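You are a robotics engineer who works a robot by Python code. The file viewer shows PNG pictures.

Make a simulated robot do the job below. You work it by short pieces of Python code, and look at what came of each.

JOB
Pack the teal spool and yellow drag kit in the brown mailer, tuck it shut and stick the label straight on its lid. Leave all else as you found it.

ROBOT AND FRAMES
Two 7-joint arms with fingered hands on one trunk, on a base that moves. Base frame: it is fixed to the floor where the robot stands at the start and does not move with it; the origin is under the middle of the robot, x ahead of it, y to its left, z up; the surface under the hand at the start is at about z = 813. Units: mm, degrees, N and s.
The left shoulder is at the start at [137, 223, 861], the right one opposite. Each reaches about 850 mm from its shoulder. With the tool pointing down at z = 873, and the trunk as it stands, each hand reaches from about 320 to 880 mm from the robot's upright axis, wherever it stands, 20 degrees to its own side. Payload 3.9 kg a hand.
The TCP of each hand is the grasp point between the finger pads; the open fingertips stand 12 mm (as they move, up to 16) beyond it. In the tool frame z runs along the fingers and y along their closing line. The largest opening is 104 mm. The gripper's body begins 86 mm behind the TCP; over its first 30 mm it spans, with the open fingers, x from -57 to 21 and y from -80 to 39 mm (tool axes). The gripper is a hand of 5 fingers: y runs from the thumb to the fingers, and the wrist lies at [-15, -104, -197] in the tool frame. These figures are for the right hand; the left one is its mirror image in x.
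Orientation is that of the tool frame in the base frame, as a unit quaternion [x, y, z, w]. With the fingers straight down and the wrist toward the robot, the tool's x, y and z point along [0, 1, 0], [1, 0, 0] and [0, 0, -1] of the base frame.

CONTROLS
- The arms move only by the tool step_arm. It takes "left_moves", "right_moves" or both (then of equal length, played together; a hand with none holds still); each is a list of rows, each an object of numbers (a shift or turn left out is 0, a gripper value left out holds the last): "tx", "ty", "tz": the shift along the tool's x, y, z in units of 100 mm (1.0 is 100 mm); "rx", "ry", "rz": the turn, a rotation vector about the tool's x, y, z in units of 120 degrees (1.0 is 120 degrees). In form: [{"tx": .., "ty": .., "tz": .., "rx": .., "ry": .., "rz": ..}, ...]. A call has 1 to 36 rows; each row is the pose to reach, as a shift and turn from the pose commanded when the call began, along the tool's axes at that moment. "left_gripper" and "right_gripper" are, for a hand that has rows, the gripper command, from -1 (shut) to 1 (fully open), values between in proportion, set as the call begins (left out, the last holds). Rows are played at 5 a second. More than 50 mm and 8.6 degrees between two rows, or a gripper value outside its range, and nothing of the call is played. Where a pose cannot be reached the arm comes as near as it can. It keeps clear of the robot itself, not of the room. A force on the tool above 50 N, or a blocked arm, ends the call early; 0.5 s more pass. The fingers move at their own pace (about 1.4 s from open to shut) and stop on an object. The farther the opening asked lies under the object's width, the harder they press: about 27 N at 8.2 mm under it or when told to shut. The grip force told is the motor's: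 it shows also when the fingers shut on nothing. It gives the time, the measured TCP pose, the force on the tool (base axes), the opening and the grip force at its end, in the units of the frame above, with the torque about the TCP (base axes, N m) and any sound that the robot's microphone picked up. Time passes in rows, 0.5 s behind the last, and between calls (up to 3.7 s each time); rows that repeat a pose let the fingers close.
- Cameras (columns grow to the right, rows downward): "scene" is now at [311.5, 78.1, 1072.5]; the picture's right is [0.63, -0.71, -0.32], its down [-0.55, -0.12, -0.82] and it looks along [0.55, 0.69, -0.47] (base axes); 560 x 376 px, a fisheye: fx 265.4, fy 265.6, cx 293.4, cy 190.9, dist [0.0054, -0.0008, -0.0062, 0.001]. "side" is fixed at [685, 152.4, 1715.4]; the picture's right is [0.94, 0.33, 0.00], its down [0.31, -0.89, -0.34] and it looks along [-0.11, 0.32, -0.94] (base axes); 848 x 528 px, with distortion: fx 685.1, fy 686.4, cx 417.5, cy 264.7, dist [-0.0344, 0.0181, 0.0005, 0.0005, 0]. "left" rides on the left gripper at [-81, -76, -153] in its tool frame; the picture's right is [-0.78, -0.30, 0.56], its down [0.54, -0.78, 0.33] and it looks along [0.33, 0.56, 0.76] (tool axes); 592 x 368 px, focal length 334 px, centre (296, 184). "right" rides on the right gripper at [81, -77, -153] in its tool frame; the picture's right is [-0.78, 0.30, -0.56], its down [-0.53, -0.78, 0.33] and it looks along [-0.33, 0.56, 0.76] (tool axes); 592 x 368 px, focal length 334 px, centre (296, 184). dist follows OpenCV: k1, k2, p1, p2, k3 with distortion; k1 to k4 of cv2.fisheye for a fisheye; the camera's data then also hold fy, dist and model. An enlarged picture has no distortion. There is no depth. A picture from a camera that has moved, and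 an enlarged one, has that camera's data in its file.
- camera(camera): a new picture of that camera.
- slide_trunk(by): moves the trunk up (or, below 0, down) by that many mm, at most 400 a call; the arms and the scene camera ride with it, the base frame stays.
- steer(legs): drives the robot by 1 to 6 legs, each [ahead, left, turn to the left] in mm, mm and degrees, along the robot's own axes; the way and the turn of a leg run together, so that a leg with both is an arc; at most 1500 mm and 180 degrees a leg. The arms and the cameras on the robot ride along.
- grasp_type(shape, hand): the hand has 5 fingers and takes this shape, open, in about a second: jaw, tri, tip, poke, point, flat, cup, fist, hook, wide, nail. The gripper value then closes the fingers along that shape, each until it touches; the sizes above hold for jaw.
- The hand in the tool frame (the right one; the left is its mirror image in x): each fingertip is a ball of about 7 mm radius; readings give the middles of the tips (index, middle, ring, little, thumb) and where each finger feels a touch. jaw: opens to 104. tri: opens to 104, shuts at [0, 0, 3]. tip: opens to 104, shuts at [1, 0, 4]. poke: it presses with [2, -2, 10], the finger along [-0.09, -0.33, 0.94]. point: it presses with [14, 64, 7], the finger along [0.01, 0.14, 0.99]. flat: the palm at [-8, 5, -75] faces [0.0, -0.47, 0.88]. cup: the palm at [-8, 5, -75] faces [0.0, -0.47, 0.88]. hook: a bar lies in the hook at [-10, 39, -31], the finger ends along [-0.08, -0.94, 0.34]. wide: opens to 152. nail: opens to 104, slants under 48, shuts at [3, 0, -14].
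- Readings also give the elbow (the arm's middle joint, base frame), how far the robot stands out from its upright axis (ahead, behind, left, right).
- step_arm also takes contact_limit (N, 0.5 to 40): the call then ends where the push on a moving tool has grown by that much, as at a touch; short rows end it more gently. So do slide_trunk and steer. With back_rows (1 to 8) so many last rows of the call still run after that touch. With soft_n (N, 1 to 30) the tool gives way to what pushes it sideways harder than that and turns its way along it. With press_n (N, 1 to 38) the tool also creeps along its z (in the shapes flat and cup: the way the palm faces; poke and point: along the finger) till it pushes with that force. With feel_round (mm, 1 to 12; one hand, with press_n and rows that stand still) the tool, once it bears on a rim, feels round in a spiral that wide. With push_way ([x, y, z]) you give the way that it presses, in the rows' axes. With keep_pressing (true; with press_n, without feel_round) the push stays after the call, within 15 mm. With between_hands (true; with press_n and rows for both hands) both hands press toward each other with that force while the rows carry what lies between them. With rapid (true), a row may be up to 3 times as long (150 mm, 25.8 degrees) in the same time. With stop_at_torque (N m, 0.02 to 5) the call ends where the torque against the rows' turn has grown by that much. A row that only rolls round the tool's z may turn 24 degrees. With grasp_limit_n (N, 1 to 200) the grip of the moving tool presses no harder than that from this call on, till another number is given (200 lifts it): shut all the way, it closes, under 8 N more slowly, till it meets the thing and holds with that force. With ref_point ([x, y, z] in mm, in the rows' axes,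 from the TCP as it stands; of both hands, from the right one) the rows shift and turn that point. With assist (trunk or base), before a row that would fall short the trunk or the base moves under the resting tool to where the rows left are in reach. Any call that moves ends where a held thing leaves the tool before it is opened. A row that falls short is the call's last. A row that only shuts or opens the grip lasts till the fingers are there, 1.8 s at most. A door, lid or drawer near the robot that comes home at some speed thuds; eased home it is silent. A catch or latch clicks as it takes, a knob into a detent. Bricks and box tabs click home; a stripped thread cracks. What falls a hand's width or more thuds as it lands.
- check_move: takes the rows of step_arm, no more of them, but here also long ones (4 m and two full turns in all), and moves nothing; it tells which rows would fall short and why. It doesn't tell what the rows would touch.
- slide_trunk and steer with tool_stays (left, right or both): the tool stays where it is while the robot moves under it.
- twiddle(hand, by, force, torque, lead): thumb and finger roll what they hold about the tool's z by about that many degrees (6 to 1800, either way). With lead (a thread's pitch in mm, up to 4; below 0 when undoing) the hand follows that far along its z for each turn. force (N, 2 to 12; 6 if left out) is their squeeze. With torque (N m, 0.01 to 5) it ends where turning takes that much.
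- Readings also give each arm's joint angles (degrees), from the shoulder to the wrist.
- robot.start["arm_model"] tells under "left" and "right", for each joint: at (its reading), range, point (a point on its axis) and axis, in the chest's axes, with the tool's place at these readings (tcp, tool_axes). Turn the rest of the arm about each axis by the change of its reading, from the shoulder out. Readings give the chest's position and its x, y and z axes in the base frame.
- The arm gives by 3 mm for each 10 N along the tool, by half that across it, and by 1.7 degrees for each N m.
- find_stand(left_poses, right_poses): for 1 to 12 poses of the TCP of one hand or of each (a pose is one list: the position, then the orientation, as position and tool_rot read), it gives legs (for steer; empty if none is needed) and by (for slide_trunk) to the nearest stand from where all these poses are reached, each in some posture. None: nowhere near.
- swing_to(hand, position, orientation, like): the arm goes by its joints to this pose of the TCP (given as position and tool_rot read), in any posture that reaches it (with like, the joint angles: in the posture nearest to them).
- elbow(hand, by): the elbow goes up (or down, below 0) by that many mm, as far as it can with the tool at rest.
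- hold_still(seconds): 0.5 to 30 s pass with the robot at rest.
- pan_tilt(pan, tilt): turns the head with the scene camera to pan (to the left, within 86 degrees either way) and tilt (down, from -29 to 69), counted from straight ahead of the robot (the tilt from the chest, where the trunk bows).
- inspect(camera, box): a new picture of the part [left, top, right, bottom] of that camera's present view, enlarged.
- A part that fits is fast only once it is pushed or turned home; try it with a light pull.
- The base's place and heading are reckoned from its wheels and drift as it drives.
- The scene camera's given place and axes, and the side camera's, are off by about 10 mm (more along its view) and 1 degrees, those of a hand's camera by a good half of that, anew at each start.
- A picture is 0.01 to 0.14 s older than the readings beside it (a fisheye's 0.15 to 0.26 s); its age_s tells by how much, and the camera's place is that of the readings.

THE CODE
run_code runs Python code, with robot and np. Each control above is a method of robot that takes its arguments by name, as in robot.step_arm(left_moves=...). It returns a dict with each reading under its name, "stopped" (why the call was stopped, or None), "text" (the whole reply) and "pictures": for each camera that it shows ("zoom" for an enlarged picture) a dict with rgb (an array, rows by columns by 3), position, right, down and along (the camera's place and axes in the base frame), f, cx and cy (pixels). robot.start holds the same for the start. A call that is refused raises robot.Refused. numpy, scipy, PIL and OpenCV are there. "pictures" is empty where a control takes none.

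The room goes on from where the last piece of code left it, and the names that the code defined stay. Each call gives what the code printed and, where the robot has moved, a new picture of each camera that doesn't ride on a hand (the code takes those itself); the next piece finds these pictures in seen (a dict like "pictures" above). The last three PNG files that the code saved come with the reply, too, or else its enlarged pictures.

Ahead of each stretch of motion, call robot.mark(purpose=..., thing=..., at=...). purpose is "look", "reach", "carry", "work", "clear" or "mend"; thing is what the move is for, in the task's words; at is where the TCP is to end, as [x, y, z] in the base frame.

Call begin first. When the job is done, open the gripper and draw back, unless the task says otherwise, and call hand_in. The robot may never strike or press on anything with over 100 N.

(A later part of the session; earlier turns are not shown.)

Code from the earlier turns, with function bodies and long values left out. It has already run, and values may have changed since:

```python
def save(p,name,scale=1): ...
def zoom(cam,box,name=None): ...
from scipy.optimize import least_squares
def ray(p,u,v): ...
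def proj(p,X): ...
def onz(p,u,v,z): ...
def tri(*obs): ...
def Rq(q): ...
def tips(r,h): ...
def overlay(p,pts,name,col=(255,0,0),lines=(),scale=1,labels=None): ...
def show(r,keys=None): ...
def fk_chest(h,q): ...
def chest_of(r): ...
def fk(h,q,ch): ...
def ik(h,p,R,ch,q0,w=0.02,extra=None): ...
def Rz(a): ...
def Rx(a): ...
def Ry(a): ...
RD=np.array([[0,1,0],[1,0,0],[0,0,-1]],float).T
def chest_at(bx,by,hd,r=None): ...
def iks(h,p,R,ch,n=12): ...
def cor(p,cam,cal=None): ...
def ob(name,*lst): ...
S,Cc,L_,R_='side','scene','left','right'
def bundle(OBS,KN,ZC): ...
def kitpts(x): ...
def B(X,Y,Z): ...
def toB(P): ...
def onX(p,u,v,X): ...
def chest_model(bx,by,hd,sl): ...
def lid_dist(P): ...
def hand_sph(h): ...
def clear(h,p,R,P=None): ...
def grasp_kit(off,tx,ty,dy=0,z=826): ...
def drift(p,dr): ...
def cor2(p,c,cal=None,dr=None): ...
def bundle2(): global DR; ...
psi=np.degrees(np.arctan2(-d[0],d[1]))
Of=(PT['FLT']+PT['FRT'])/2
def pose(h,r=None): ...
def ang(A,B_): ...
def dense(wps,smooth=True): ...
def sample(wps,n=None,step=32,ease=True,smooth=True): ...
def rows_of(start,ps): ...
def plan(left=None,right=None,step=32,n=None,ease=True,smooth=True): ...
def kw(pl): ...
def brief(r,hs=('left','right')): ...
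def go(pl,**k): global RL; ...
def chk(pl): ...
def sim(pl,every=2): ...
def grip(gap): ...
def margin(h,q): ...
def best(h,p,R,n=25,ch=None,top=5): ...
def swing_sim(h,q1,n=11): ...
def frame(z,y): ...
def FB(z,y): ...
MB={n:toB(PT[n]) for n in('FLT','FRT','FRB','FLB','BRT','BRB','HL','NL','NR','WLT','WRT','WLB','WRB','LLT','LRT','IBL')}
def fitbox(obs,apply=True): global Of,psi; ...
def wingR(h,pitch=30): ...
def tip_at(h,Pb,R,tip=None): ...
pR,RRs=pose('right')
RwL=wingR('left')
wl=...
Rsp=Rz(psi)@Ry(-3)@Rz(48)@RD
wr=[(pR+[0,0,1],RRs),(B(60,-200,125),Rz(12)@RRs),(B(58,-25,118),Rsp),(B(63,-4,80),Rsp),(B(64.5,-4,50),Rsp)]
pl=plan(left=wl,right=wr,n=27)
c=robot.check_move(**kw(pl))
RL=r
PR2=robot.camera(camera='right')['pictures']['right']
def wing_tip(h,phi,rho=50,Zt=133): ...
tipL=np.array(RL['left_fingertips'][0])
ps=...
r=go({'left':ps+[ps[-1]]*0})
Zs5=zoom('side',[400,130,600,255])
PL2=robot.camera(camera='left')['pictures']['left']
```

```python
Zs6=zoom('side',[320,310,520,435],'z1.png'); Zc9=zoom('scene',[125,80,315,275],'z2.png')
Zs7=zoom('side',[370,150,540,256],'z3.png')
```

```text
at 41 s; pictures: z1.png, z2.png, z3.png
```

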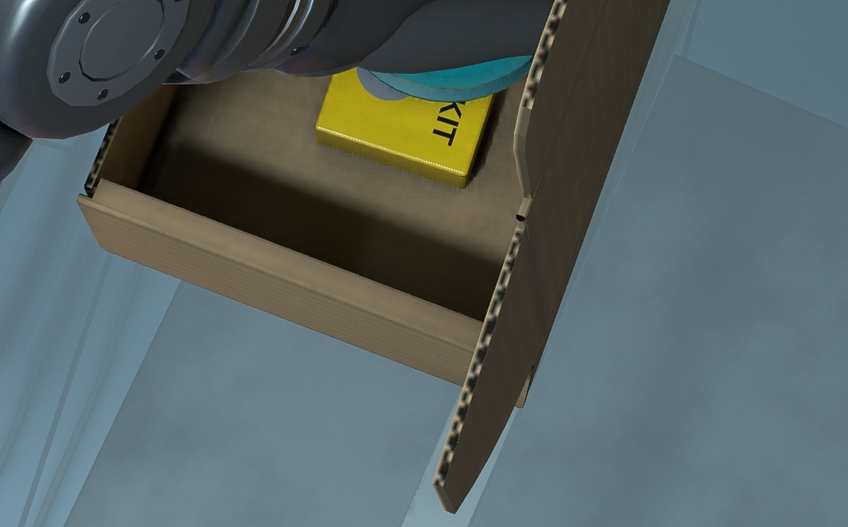

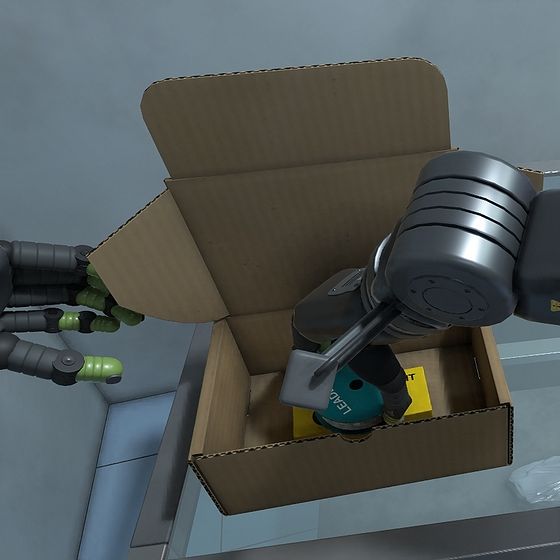

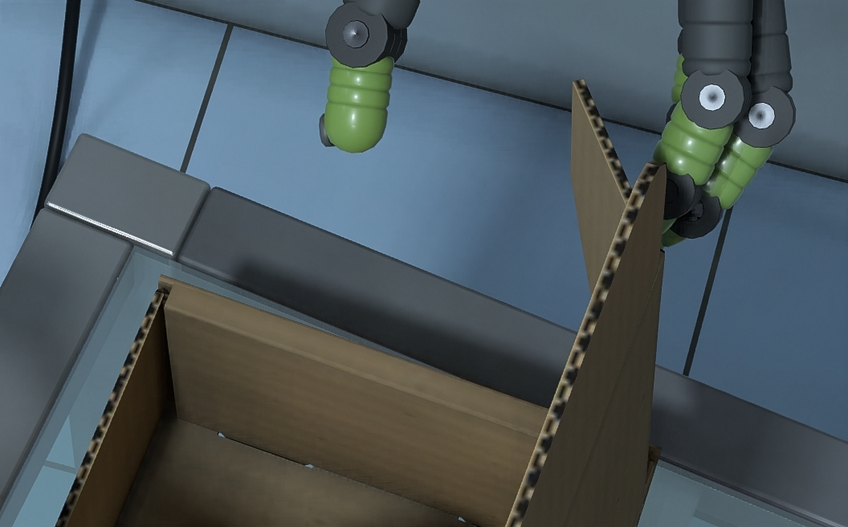

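```python
HX,HZ=139.5,77.0; LL=133.0; FL=65.5
ST=dict(th=90.,wl=0.,wr=0.,fl=0.)
def lidpt(s,Y,n,th):
    t=np.radians(th); return np.array([HX-s*np.cos(t)+n*np.sin(t),Y,HZ+s*np.sin(t)+n*np.cos(t)])
def wingpt(sg,s,d,phi,th,off=0):
    f=np.radians(phi); return lidpt(s,sg*(98+d*np.cos(f)+off*np.sin(f)),-d*np.sin(f)+off*np.cos(f),th)
def flappt(a,Y,fl,th,off=0):
    f=np.radians(fl); return lidpt(LL+a*np.cos(f)+off*np.sin(f),Y,-a*np.sin(f)+off*np.cos(f),th)
def mpt(n,st):
    th=st['th']
    if n=='WLT': return wingpt(1,102.6,62.5,st['wl'],th)
    if n=='WLB': return wingpt(1,57.5,62.5,st['wl'],th)
    if n=='WRT': return wingpt(-1,102.6,62.5,st['wr'],th)
    if n=='WRB': return wingpt(-1,57.5,62.5,st['wr'],th)
    if n=='LLT': return lidpt(132,97.3,-0.5,th)
    if n=='LRT': return lidpt(132,-97.3,-0.5,th)
    if n=='FTL': return flappt(FL,74,st['fl'],th)
    if n=='FTR': return flappt(FL,-74,st['fl'],th)
    if n=='BLT': return np.array([141,108.8,75.])
    if n=='BLB': return np.array([141,108.2,1.])
    return MB[n]
def fit(obs,free=('th','wl','wr','fl'),pose_free=True):
    global Of,psi
    def f(x):
        st=dict(ST); st.update(zip(free,x[3:])); e=[]
        for n,c,p,u,v in obs:
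            X=np.array([x[0],x[1],813])+Rz(x[2])@mpt(n,st); o,d=ray(cor(p,c),u,v); w=X-o; e.append(w-d*(w@d))
        e.append((x-x0)*np.r_[[0.01 if pose_free else 50]*3,[0.003]*len(free)])
        return np.concatenate(e)
    x0=np.array([Of[0],Of[1],psi]+[ST[k] for k in free])
    s=least_squares(f,x0,loss='soft_l1')
    Of=np.array([s.x[0],s.x[1],813]); psi=s.x[2]; ST.update(zip(free,map(float,s.x[3:])))
    print('box',s.x[:3],'moved',s.x[:3]-x0[:3],{k:round(v,1) for k,v in ST.items()},'res',np.linalg.norm(s.fun[:3*len(obs)].reshape(-1,3),axis=1))
WO=[(1,0),(6,18),(16,32),(36,49.5),(57.5,62.5),(102.6,62.5),(125,0)]
FO=[(0,92.5),(50,91.5),(59,86),(65.5,74),(65.5,-74),(59,-86),(50,-91.5),(0,-92.5)]
def model_lines(st=None):
    st=st or ST; th=st['th']
    Ls=[[B(*lidpt(s,y,0,th)) for s,y in[(0,98),(LL,98),(LL,-98),(0,-98),(0,98)]],
        [B(*wingpt(1,s,d,st['wl'],th)) for s,d in WO],[B(*wingpt(-1,s,d,st['wr'],th)) for s,d in WO],
        [B(*flappt(a,y,st['fl'],th)) for a,y in FO],
        [B(x,y,76) for x,y in[(141,108.7),(0,108.7),(0,-108.7),(141,-108.7)]]]
    return Ls
fit([('FRT',S,Zs6,77,197),('FRB',S,Zs6,101,248),('BRB',S,Zs6,523,407),('WRT',S,Zs6,439,484),('WRB',S,Zs6,450,511),('LRT',S,Zs6,521,217),
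     ('FLT',S,Zs7,162,276),('WLT',S,Zs7,578,81),('FLT',Cc,Zc9,188,462),('FRT',Cc,Zc9,512,403),('FLB',Cc,Zc9,225,515),('WLT',Cc,Zc9,88,257),('WLB',Cc,Zc9,118,303),('LLT',Cc,Zc9,164,181),('FTL',Cc,Zc9,164,79),('FTR',Cc,Zc9,414,58)])
print(toB(tips(RL,'left')))
Zs8=zoom('side',[310,150,570,440])
overlay(cor(Zs8,'side'),[],'z1.png',lines=model_lines()); overlay(cor(Zc9,'scene'),[],'z2.png',lines=model_lines())
```

```text
box [533.9 403.5  -1.3] moved [-6.1 -8.6  4.1] {'th': 85.0, 'wl': 32.6, 'wr': 0.2, 'fl': -1.3} res [1.  1.6 0.9 0.2 0.4 0.2 0.5 4.  1.  2.3 1.4 1.  2.5 1.  0.6 2. ]
[[114.  137.2 129.8]
 [114.9 145.  116.1]
 [115.5 155.6 102.6]
 [119.1 174.3  95.6]
 [ 39.9 145.8 126.2]]
at 41 s; pictures: z1.png, z2.png
```

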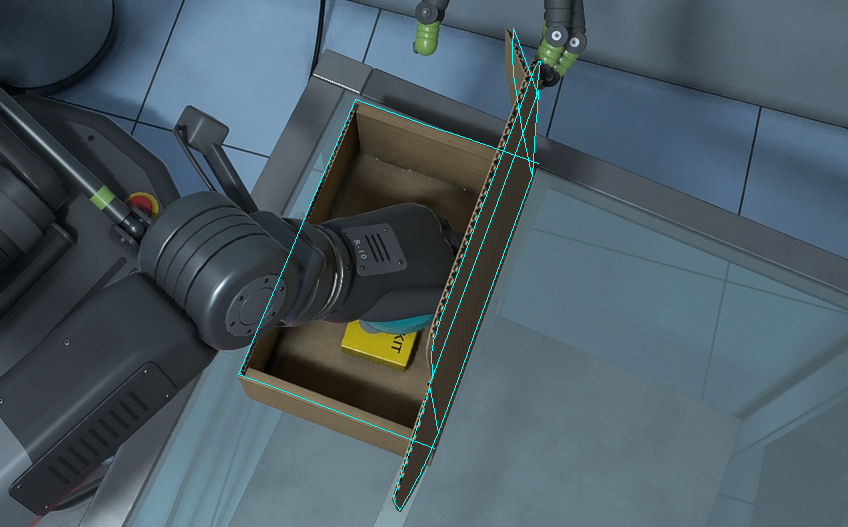

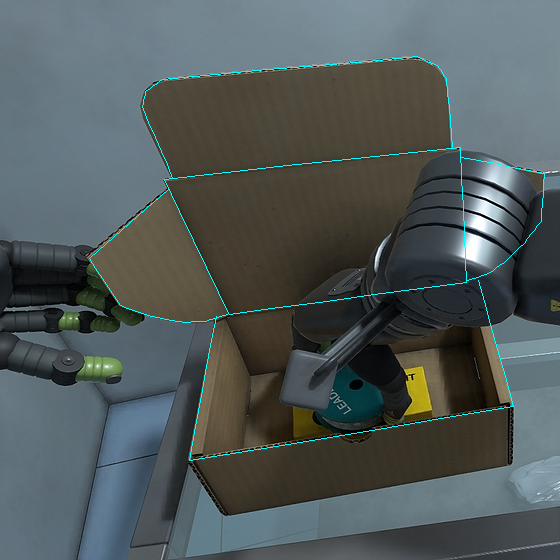

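```python
robot.mark(purpose='work',thing='brown mailer',at=[float(v) for v in pose('right')[0]])
r=robot.step_arm(right_moves=[{}]*4,press_n=10,keep_pressing=True); RL=r; brief(r,['right','left'])
def wtip(h,phi,rho,s,th,off=9.5): return wingpt(1 if h=='left' else -1,s,rho,phi,th,off)
cur=toB(tips(RL,'left'))[0]; print(cur,wtip('left',40,43.4,55,85))
seq=[(50,43.5,85),(60,43,85.3),(70,42,85.6),(80,41,86),(90,40,86.3),(100,39,86.6)]
ps=[tip_at('left',wtip('left',f,rho,55.5,th),RwL,tipL) for f,rho,th in seq]
robot.mark(purpose='work',thing='left side flap of the brown mailer',at=[float(v) for v in ps[-1][0]])
r=go({'left':ps+[ps[-1]]*2}); print(toB(tips(r,'left'))[0],r['right_force'],r['left_torque'])
Zs8=zoom('side',[310,150,570,440]); overlay(cor(Zs8,'side'),[],'z1.png',lines=model_lines(dict(ST,wl=100)))
PL2=robot.camera(camera='left')['pictures']['left']; save(PL2,'z2.png',1.5)
Zc9=zoom('scene',[125,80,315,275],'z3.png')
```

```text
t 42.5 stopped: None
right pos [605.4, 402.7, 845.9] B [71.5  0.8 32.9] F [-1.6, 1.2, 10.3] gap 66.5 gf 12.4 q [103.7, 4.2, -89.5, 88.2, -106.8, 55.1, -153.4] elb [376.1, 55.5, 1036.3]
left pos [614.4, 547.1, 940.2] B [ 77.3 145.4 127.2] F [1.3, 1.7, 0.0] gap 60.8 gf 0.1 q [-14.2, 68.0, 41.6, 123.3, 99.0, -48.0, 51.8] elb [294.5, 893.5, 916.6]
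  | left_mean force: [1.55, 2.25, -0.31]
  | left_touch: [[-6.6, 32.7, 6.7], -, -, -, -]
  | right_mean force: [-1.84, -0.88, 8.2]
  | right_still pressing with: 10
  | right_touch: [[4.6, 41.0, -6.5], [-8.3, 37.0, 5.6], -, -, [-0.5, -32.2, -2.3]]
  | right joints allow a turn about the tool's z of: [100.0, -10.0]
[113.6 136.9 129.9] [114.2 137.4 130. ]
t 44.5 stopped: None
left pos [594.7, 510.6, 938.3] B [ 58.4 108.5 125.3] F [-0.1, 1.5, 1.0] gap 60.0 gf 0.1 q [-14.5, 70.1, 38.3, 129.9, 91.4, -43.2, 61.6] elb [299.5, 895.1, 922.8]
  | left_mean force: [0.43, 1.7, 0.45]
  | left_touch: [[-9.3, 37.0, 10.7], -, -, -, -]
  | right_mean force: [-0.85, -0.05, 9.04]
  | right_still pressing with: 10
  | right_touch: [[5.0, 41.4, -5.8], [-7.8, 37.1, 6.1], -, -, [-0.9, -31.9, -2.4]]
  | left joints allow a turn about the tool's z of: [210.0, -160.0]
[ 94.2 100.2 129.4] [-1.0, 1.7, 8.8] [-0.01, -0.02, 0.01]
at 45 s; pictures: scene, side, z1.png, z2.png, z3.png
```

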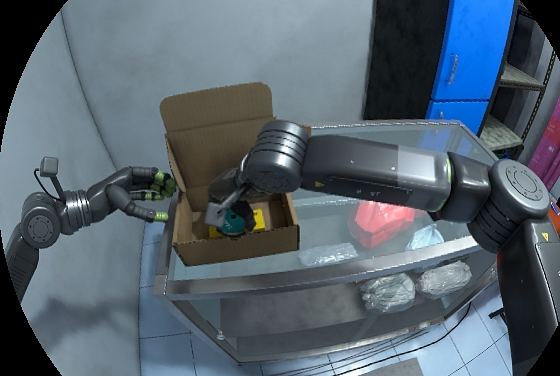

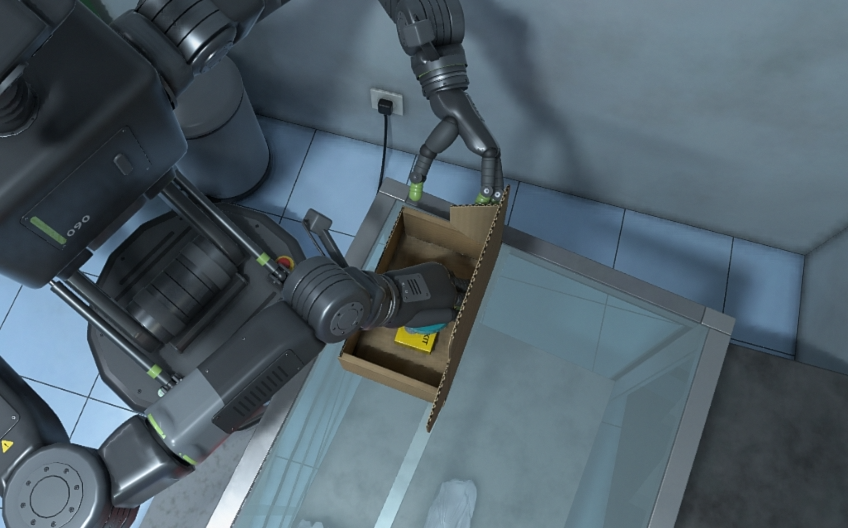

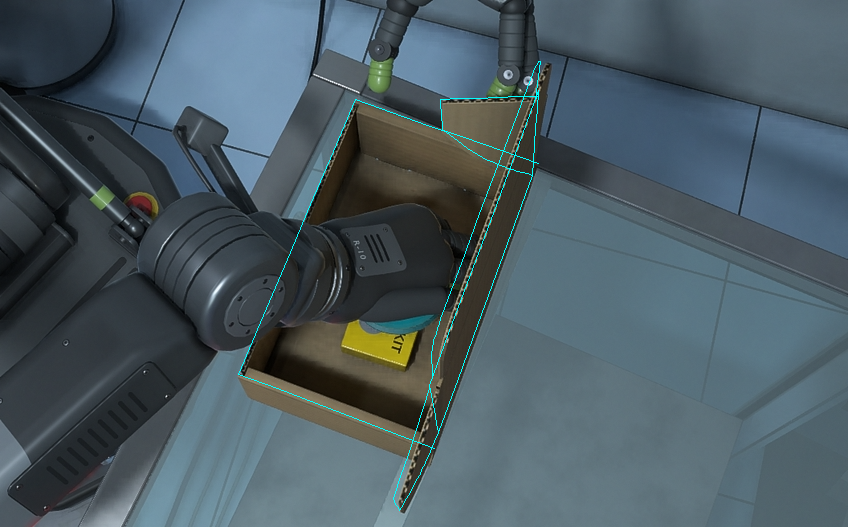

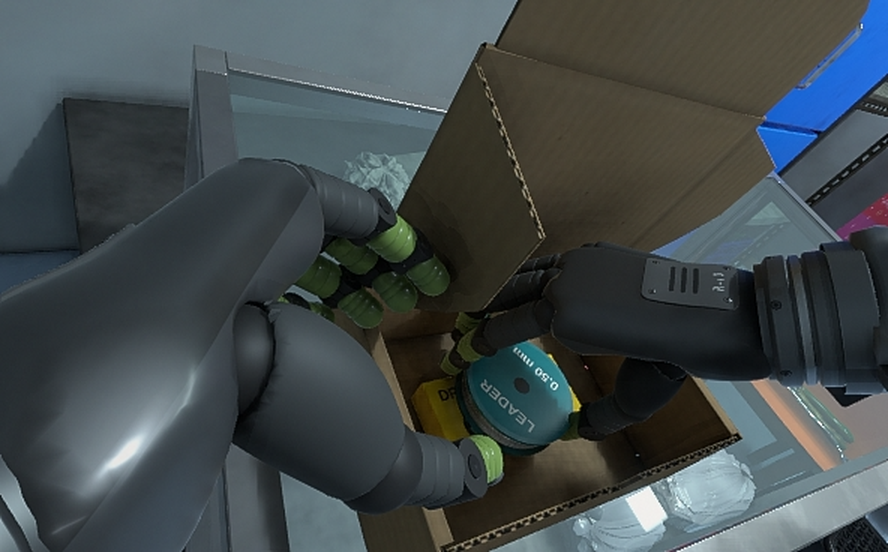

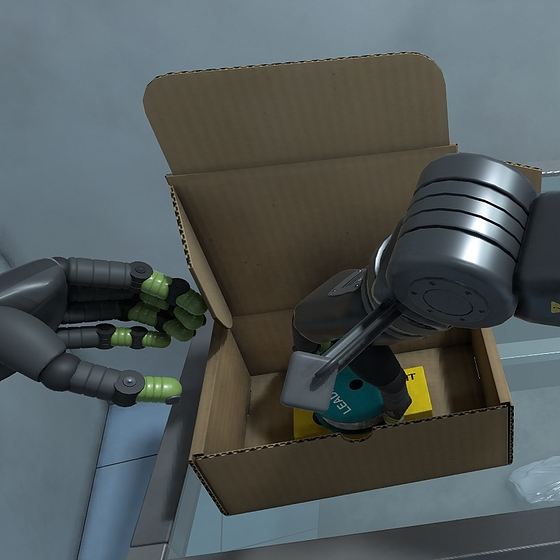

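```python
seq=[(110,38.5,87),(120,38,87.5),(130,37.5,88),(133,37.5,88),(120,39,88),(105,40,88),(92,41,88),(84,42,88)]
ps=[tip_at('left',wtip('left',f,rho,55.5,th),RwL,tipL) for f,rho,th in seq]
robot.mark(purpose='work',thing='left side flap of the brown mailer',at=[float(v) for v in ps[-1][0]])
r=go({'left':ps+[ps[-1]]*2}); print(toB(tips(r,'left'))[0],r['right_force'],r['left_torque'])
Zs8=zoom('side',[310,150,570,440]); overlay(cor(Zs8,'side'),[],'z1.png',lines=model_lines(dict(ST,wl=90,th=88)))
PL2=robot.camera(camera='left')['pictures']['left']; save(PL2,'z2.png',1.5)
Zc9=zoom('scene',[125,80,315,275],'z3.png')
```

```text
t 47.5 stopped: None
left pos [598.4, 522.3, 940.6] B [ 61.8 120.3 127.6] F [0.2, 2.0, -0.1] gap 61.3 gf 0.1 q [-14.6, 68.7, 40.0, 128.2, 93.9, -45.9, 58.4] elb [295.8, 893.7, 922.1]
  | left_mean force: [0.19, 0.79, -0.31]
  | left_touch: [[-10.7, 39.8, 12.2], -, -, -, -]
  | right_mean force: [-0.53, -0.19, 8.99]
  | right_still pressing with: 10
  | right_touch: [[5.6, 41.5, -5.8], [-7.9, 37.6, 5.5], -, -, [-0.2, -31.9, -1.8]]
  | left joints allow a turn about the tool's z of: [210.0, -160.0]
[ 98.7 111.1 130.1] [-0.2, -0.1, 9.6] [0.01, 0.03, 0.04]
at 48 s; pictures: scene, side, z1.png, z2.png, z3.png
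```

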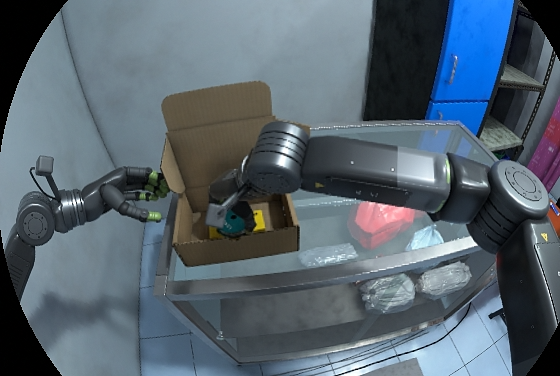

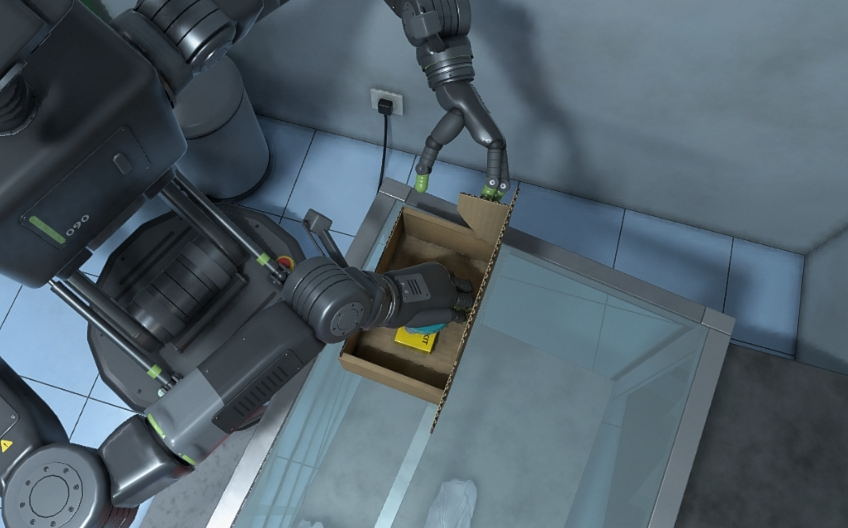

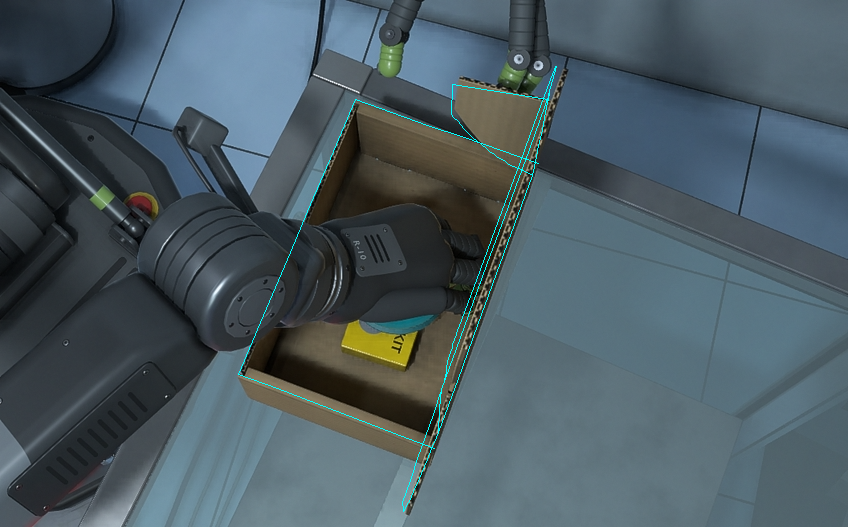

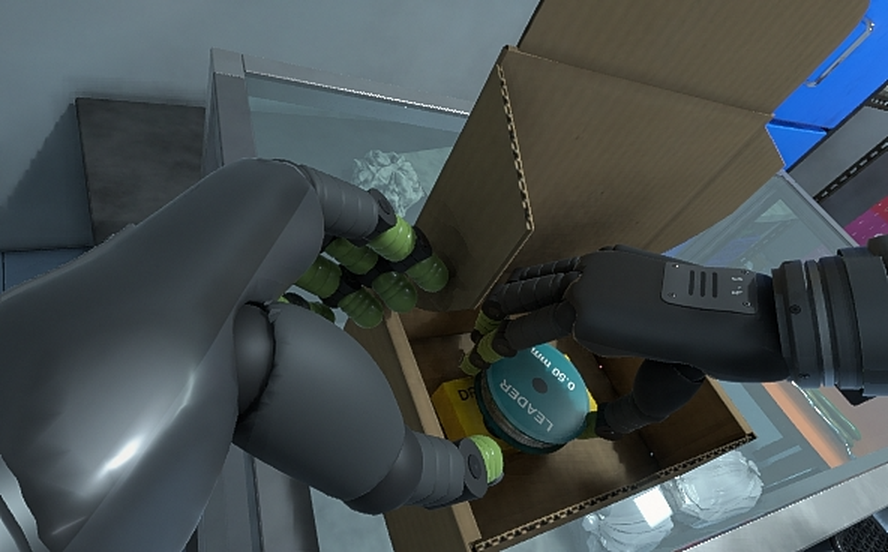

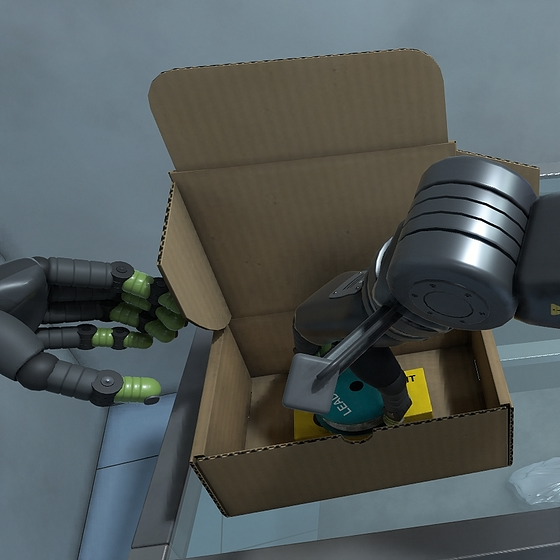

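```python
seq=[(72,45,90),(58,49,90),(45,55,90),(36,62,90)]
ps=[tip_at('left',wtip('left',f,rho,56,th),RwL,tipL) for f,rho,th in seq]
robot.mark(purpose='clear',thing='left side flap of the brown mailer',at=[float(v) for v in ps[-1][0]])
r=go({'left':ps}); print(toB(tips(r,'left'))[0])
Zs7=zoom('side',[390,140,560,246],'z1.png')
PL2=robot.camera(camera='left')['pictures']['left']; save(PL2,'z2.png',1.5)
Zc9=zoom('scene',[125,80,315,275],'z3.png')
```

```text
t 48.8 stopped: None
left pos [608.2, 564.1, 941.9] B [ 70.7 162.3 128.9] F [-0.2, 0.9, -0.1] gap 61.3 gf 0.1 q [-14.0, 63.7, 44.9, 122.4, 101.2, -52.9, 47.6] elb [282.9, 887.9, 900.7]
  | right_still pressing with: 10
  | right_touch: [[4.5, 40.5, -5.9], [-8.5, 37.3, 6.4], -, -, [-0.8, -32.2, -2.2]]
  | left joints allow a turn about the tool's z of: [190.0, -170.0]
[107.5 153.  131.8]
at 49 s; pictures: scene, side, z1.png, z2.png, z3.png
```

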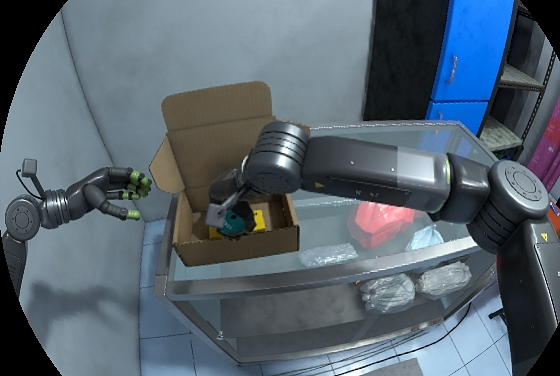

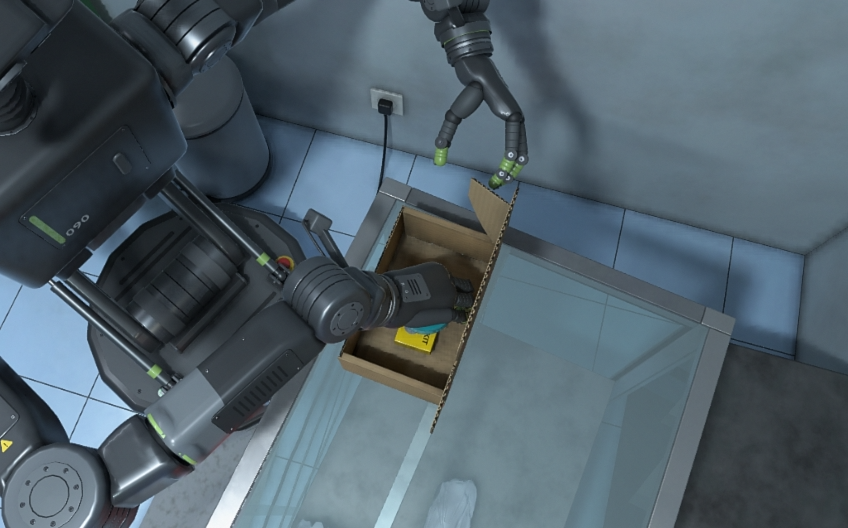

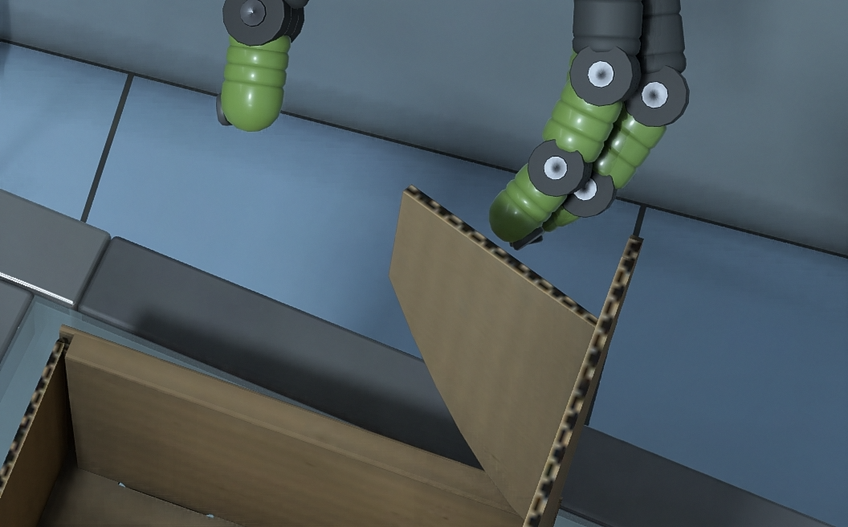

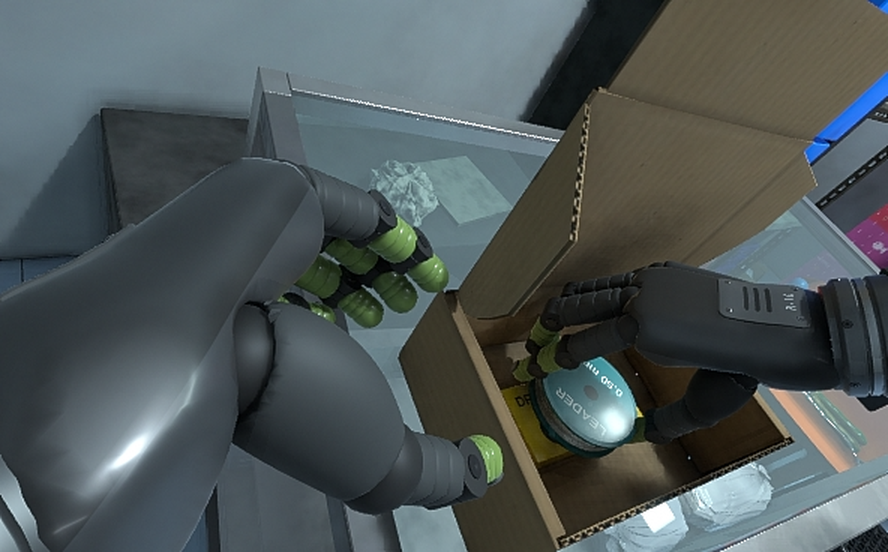

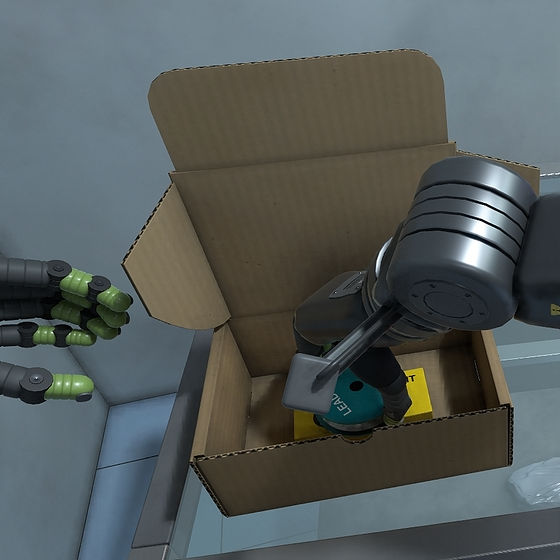

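```python
fit([('FLT',S,Zs7,62,326),('WLT',S,Zs7,409,188),('WLB',S,Zs7,392,277),('FLT',Cc,Zc9,190,463),('FRT',Cc,Zc9,512,404),('FLB',Cc,Zc9,226,516),('WLT',Cc,Zc9,123,263),('WLB',Cc,Zc9,151,316),('LLT',Cc,Zc9,171,172),('LRT',Cc,Zc9,454,142),('FTL',Cc,Zc9,170,70),('FTR',Cc,Zc9,412,50),('WLT',L_,PL2,573/1.5,240/1.5),('WLB',L_,PL2,516/1.5,314/1.5),('LLT',L_,PL2,598/1.5,89/1.5)],free=('th','wl','fl'))
X,e=tri((cor(Zs7,S),409,188),(cor(Zc9,Cc),123,263),(cor(PL2,L_),573/1.5,240/1.5)); print(toB(X),e,mpt('WLT',ST))
X,e=tri((cor(Zs7,S),392,277),(cor(Zc9,Cc),151,316),(cor(PL2,L_),516/1.5,314/1.5)); print(toB(X),e,mpt('WLB',ST))
```

```text
box [534.7 403.3  -0.9] moved [ 0.9 -0.1  0.4] {'th': 90.6, 'wl': 64.1, 'wr': 0.2, 'fl': 0.6} res [0.5 1.1 1.3 0.8 1.1 1.4 0.9 1.2 1.4 0.7 1.  0.8 1.1 1.6 1.7]
[ 84.  126.  180.8] [0.7 0.4 0.9] [ 84.4 125.3 180.2]
[ 83.2 124.8 135.9] [0.9 1.4 1. ] [ 83.9 125.3 135.1]
at 49 s; pictures: none, as the robot has not moved
```

```python
RdL=FB([0,0,-1],[1,0,0])
def ftip(fl,a,Y,th,off=9.7): return flappt(a,Y,fl,th,off)
wl=[tip_at('left',(128,165,175),wingR('left',42),tipL),tip_at('left',(157,135,250),wingR('left',68),tipL),tip_at('left',(158,80,268),wingR('left',88),tipL),tip_at('left',(156,45,266),RdL,tipL)]
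pl=plan(left=wl,step=28)
seq=[(0,56,90),(6,56,87),(13,55.5,84.5),(22,55,83),(33,54,82.5),(45,52.5,82.5)]
pl['left']+= [tip_at('left',ftip(f,a,45,th),RdL,tipL) for f,a,th in seq]; pl['left']+=[pl['left'][-1]]*2
sim(pl,3)
c=robot.check_move(**kw(pl)); print(c['text'])
if c['text'].startswith('every row'):
    robot.mark(purpose='work',thing='front tuck flap of the brown mailer',at=[float(v) for v in pl['left'][-1][0]])
    r=go(pl); print(toB(tips(r,'left')),r['right_force'],r['right_position'])
    Zs8=zoom('side',[310,150,570,440],'z1.png')
    PL2=robot.camera(camera='left')['pictures']['left']; save(PL2,'z2.png',1.5)
    Zc9=zoom('scene',[125,80,315,275],'z3.png')
```

```text
left 0 [611.3 566.8 948.6] q [-14.  66.  45. 122. 100. -53.  49.] e 0.0 elb [286. 892. 911.] (44, 8, 205)
left 3 [631.  573.9 994.5] q [-12.  80.  50. 120.  94. -62.  60.] e 0.0 elb [325. 900. 982.] (47, 8, 213)
left 6 [ 651.3  557.8 1045.3] q [-11. 100.  52. 112.  97. -68.  62.] e 0.0 elb [ 365.  880. 1088.] (57, 8, 214)
left 9 [ 655.8  530.  1073.9] q [-12. 117.  53. 107.  98. -74.  63.] e 0.0 elb [ 388.  835. 1170.] (78, 11, 200)
left 12 [ 655.5  480.2 1084.2] q [-15. 134.  53. 102.  99. -79.  65.] e 0.0 elb [ 407.  764. 1233.] (38, 8, 188)
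left 15 [ 646.5  453.8 1082.6] q [-16. 138.  54. 102. 100. -79.  68.] e 0.0 elb [ 411.  741. 1246.] (16, 8, 190)
left 18 [ 602.4  454.5 1078.4] q [-12. 137.  55. 110. 101. -81.  74.] e 0.0 elb [ 396.  755. 1250.] (27, 8, 214)
left 21 [ 583.7  454.8 1065.1] q [-11. 136.  55. 115. 101. -81.  78.] e 0.0 elb [ 392.  761. 1248.] (42, 8, 218)
left 22 [ 583.7  454.8 1065.1] q [-11. 136.  55. 115. 101. -81.  78.] e 0.0 elb [ 392.  761. 1248.] (42, 8, 218)
every row is in reach
left fingertips at the last pose, as now bent (base frame): [[622.0, 449.0, 1060.0], [622.0, 466.0, 1060.0], [622.0, 482.0, 1063.0], [624.0, 498.0, 1076.0], [547.0, 456.0, 1061.0]]
t 53.5 stopped: None
left pos [585.6, 456.0, 1064.1] B [ 50.1  53.4 251.1] F [0.9, -0.2, 1.9] gap 61.2 gf 0.0 q [-11.0, 135.0, 55.8, 115.6, 100.3, -81.8, 78.1] elb [392.8, 762.3, 1242.0]
  | left_mean force: [0.91, -0.34, 1.48]
  | left_touch: [[-6.0, 31.9, 6.4], [10.7, 32.1, 5.4], -, -, -]
  | right_mean force: [-0.52, -0.45, 9.52]
  | right_still pressing with: 10
  | right_touch: [[5.7, 41.3, -6.2], [-7.8, 37.3, 6.8], [-35.0, 57.4, -44.1], -, [0.5, -32.1, -2.6]]
  | left joints allow a turn about the tool's z of: [170.0, -50.0]
[[ 88.3  47.5 247.7]
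 [ 87.3  64.5 248.3]
 [ 87.3  80.8 249.7]
 [ 89.7  96.3 262.5]
 [ 12.4  53.3 248.5]] [-1.7, -0.3, 9.6] [605.7, 402.5, 846.0]
at 54 s; pictures: scene, side, z1.png, z2.png, z3.png
```

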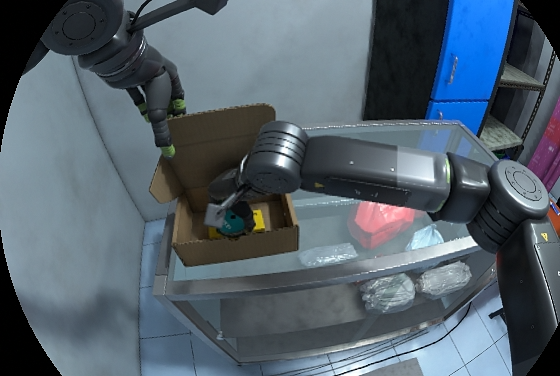

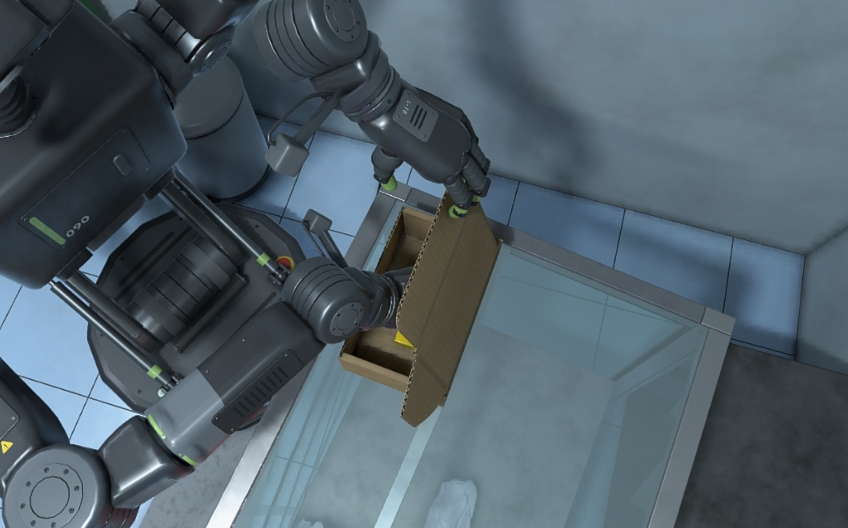

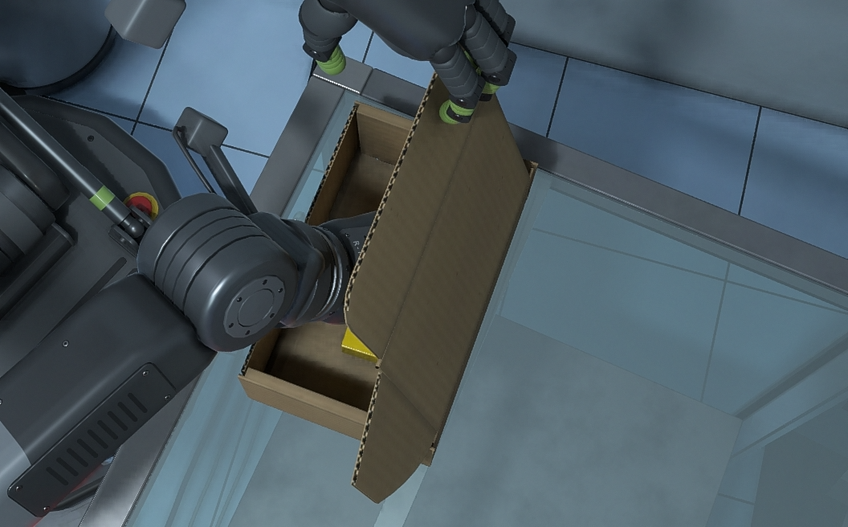

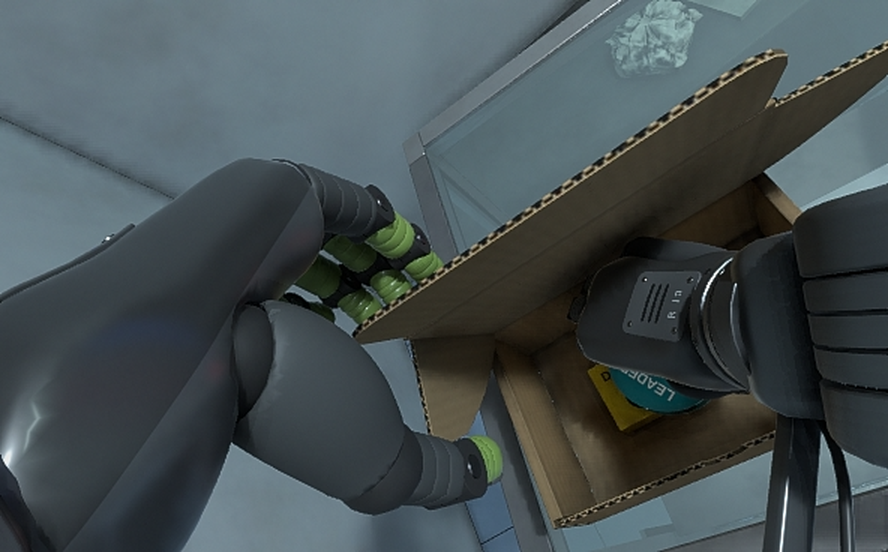

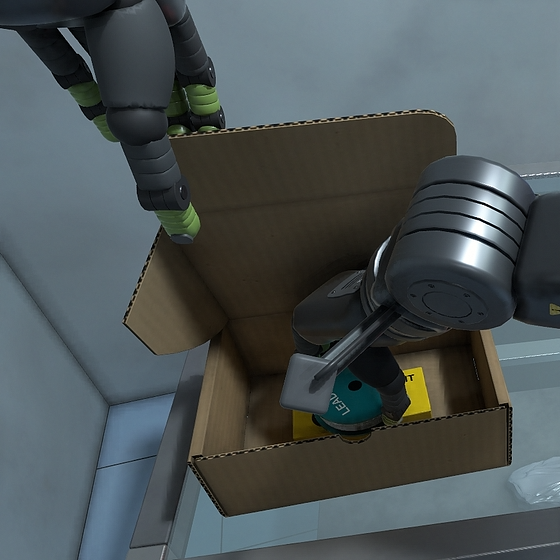

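```python
fit([('FLT',S,Zs8,356,102),('FRT',S,Zs8,240,376),('BRB',S,Zs8,430,464),('WRT',S,Zs8,354,485),('WRB',S,Zs8,378,502),('LRT',S,Zs8,379,364),('FLT',Cc,Zc9,188,462),('FRT',Cc,Zc9,511,404),('WLT',Cc,Zc9,124,321),('WLB',Cc,Zc9,156,355),('FTR',Cc,Zc9,423,110),('FTR',L_,PL2,768/1.5,53/1.5),('LRT',L_,PL2,773/1.5,102/1.5)])
overlay(cor(Zs8,'side'),[],'z1.png',lines=model_lines()); overlay(cor(PL2,'left'),[],'z2.png',lines=model_lines(),scale=1.5)
print(toB(tips(RL,'left')))
for a in (40,45,50,55): print(a,ftip(ST['fl'],a,47,ST['th']))
```

```text
box [534.5 403.2  -1. ] moved [-0.2 -0.2 -0.2] {'th': 71.0, 'wl': 61.6, 'wr': 1.6, 'fl': 1.2} res [ 1.1  0.8  2.2  0.4  0.1  2.2  0.7  1.4  0.9  1.7  1.6 10.   0.7]
[[ 88.3  47.9 247.7]
 [ 87.3  64.9 248.3]
 [ 87.3  81.2 249.7]
 [ 89.6  96.7 262.5]
 [ 12.4  53.5 248.5]]
40 [ 91.5  47.  243.7]
45 [ 89.8  47.  248.3]
50 [ 88.1  47.  253. ]
55 [ 86.4  47.  257.7]
at 54 s; pictures: z1.png, z2.png
```

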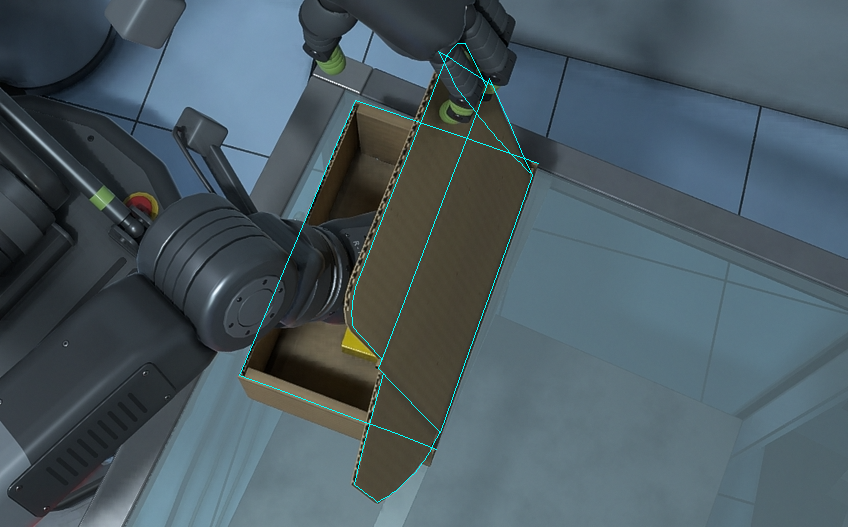

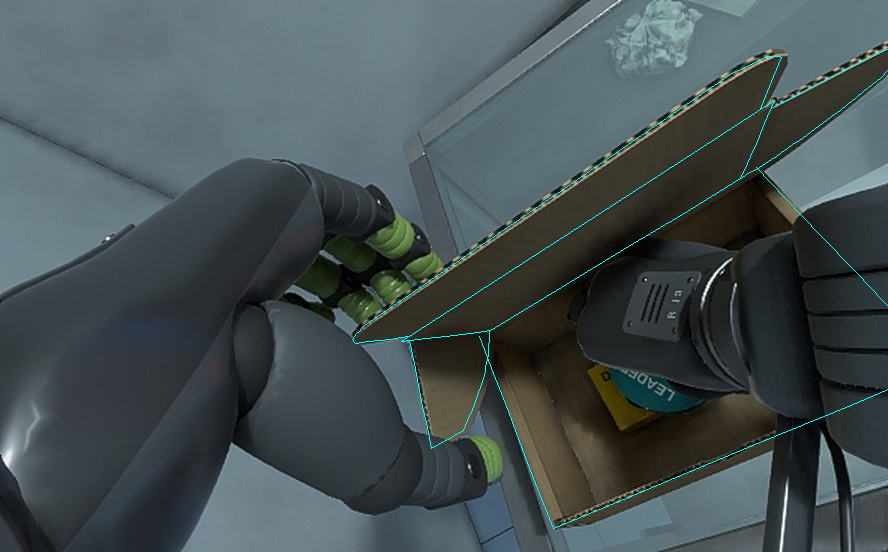

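```python
RhL=Rz(psi)@Rz(-45)@RD
wl=[tip_at('left',(108,52,265),RdL,tipL),tip_at('left',(125,70,290),RdL,tipL),tip_at('left',(105,140,295),Rz(-15)@RdL,tipL),(B(5,165,215),Rz(-35)@RdL)]
pl=plan(left=wl,step=30)
c=robot.check_move(**kw(pl)); print(c['text'])
if c['text'].startswith('every row'):
    robot.mark(purpose='clear',thing='front tuck flap of the brown mailer',at=[float(v) for v in pl['left'][-1][0]])
    r=go(pl); print(r['right_force'],r['right_fingertips'])
    Zs8=zoom('side',[310,150,570,440],'z1.png')
    PL2=robot.camera(camera='left')['pictures']['left']; save(PL2,'z2.png',1.5)
    Zc9=zoom('scene',[125,80,315,275],'z3.png')
```

```text
every row is in reach
left fingertips at the last pose, as now bent (base frame): [[569.0, 540.0, 1025.0], [578.0, 555.0, 1025.0], [587.0, 568.0, 1027.0], [598.0, 579.0, 1040.0], [511.0, 590.0, 1025.0]]
t 56.0 stopped: None
left pos [543.0, 565.8, 1028.3] B [  5.5 162.8 215.3] F [-0.1, 0.3, -0.6] gap 61.6 gf 0.0 q [-2.8, 98.9, 55.2, 126.2, 103.9, -84.0, 30.3] elb [354.6, 882.8, 1088.1]
  | right_still pressing with: 10
  | right_touch: [[5.1, 40.9, -5.8], [-8.0, 36.4, 6.4], -, -, [0.2, -31.9, -2.2]]
  | left joints allow a turn about the tool's z of: [180.0, -150.0]
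[-0.3, -0.2, 8.6] [[6.5, 48.4, 6.1], [-10.4, 39.3, 3.4], [-26.9, 40.3, 0.0], [-42.2, 42.3, -12.0], [0.6, -34.1, 3.2]]
at 56 s; pictures: scene, side, z1.png, z2.png, z3.png
```

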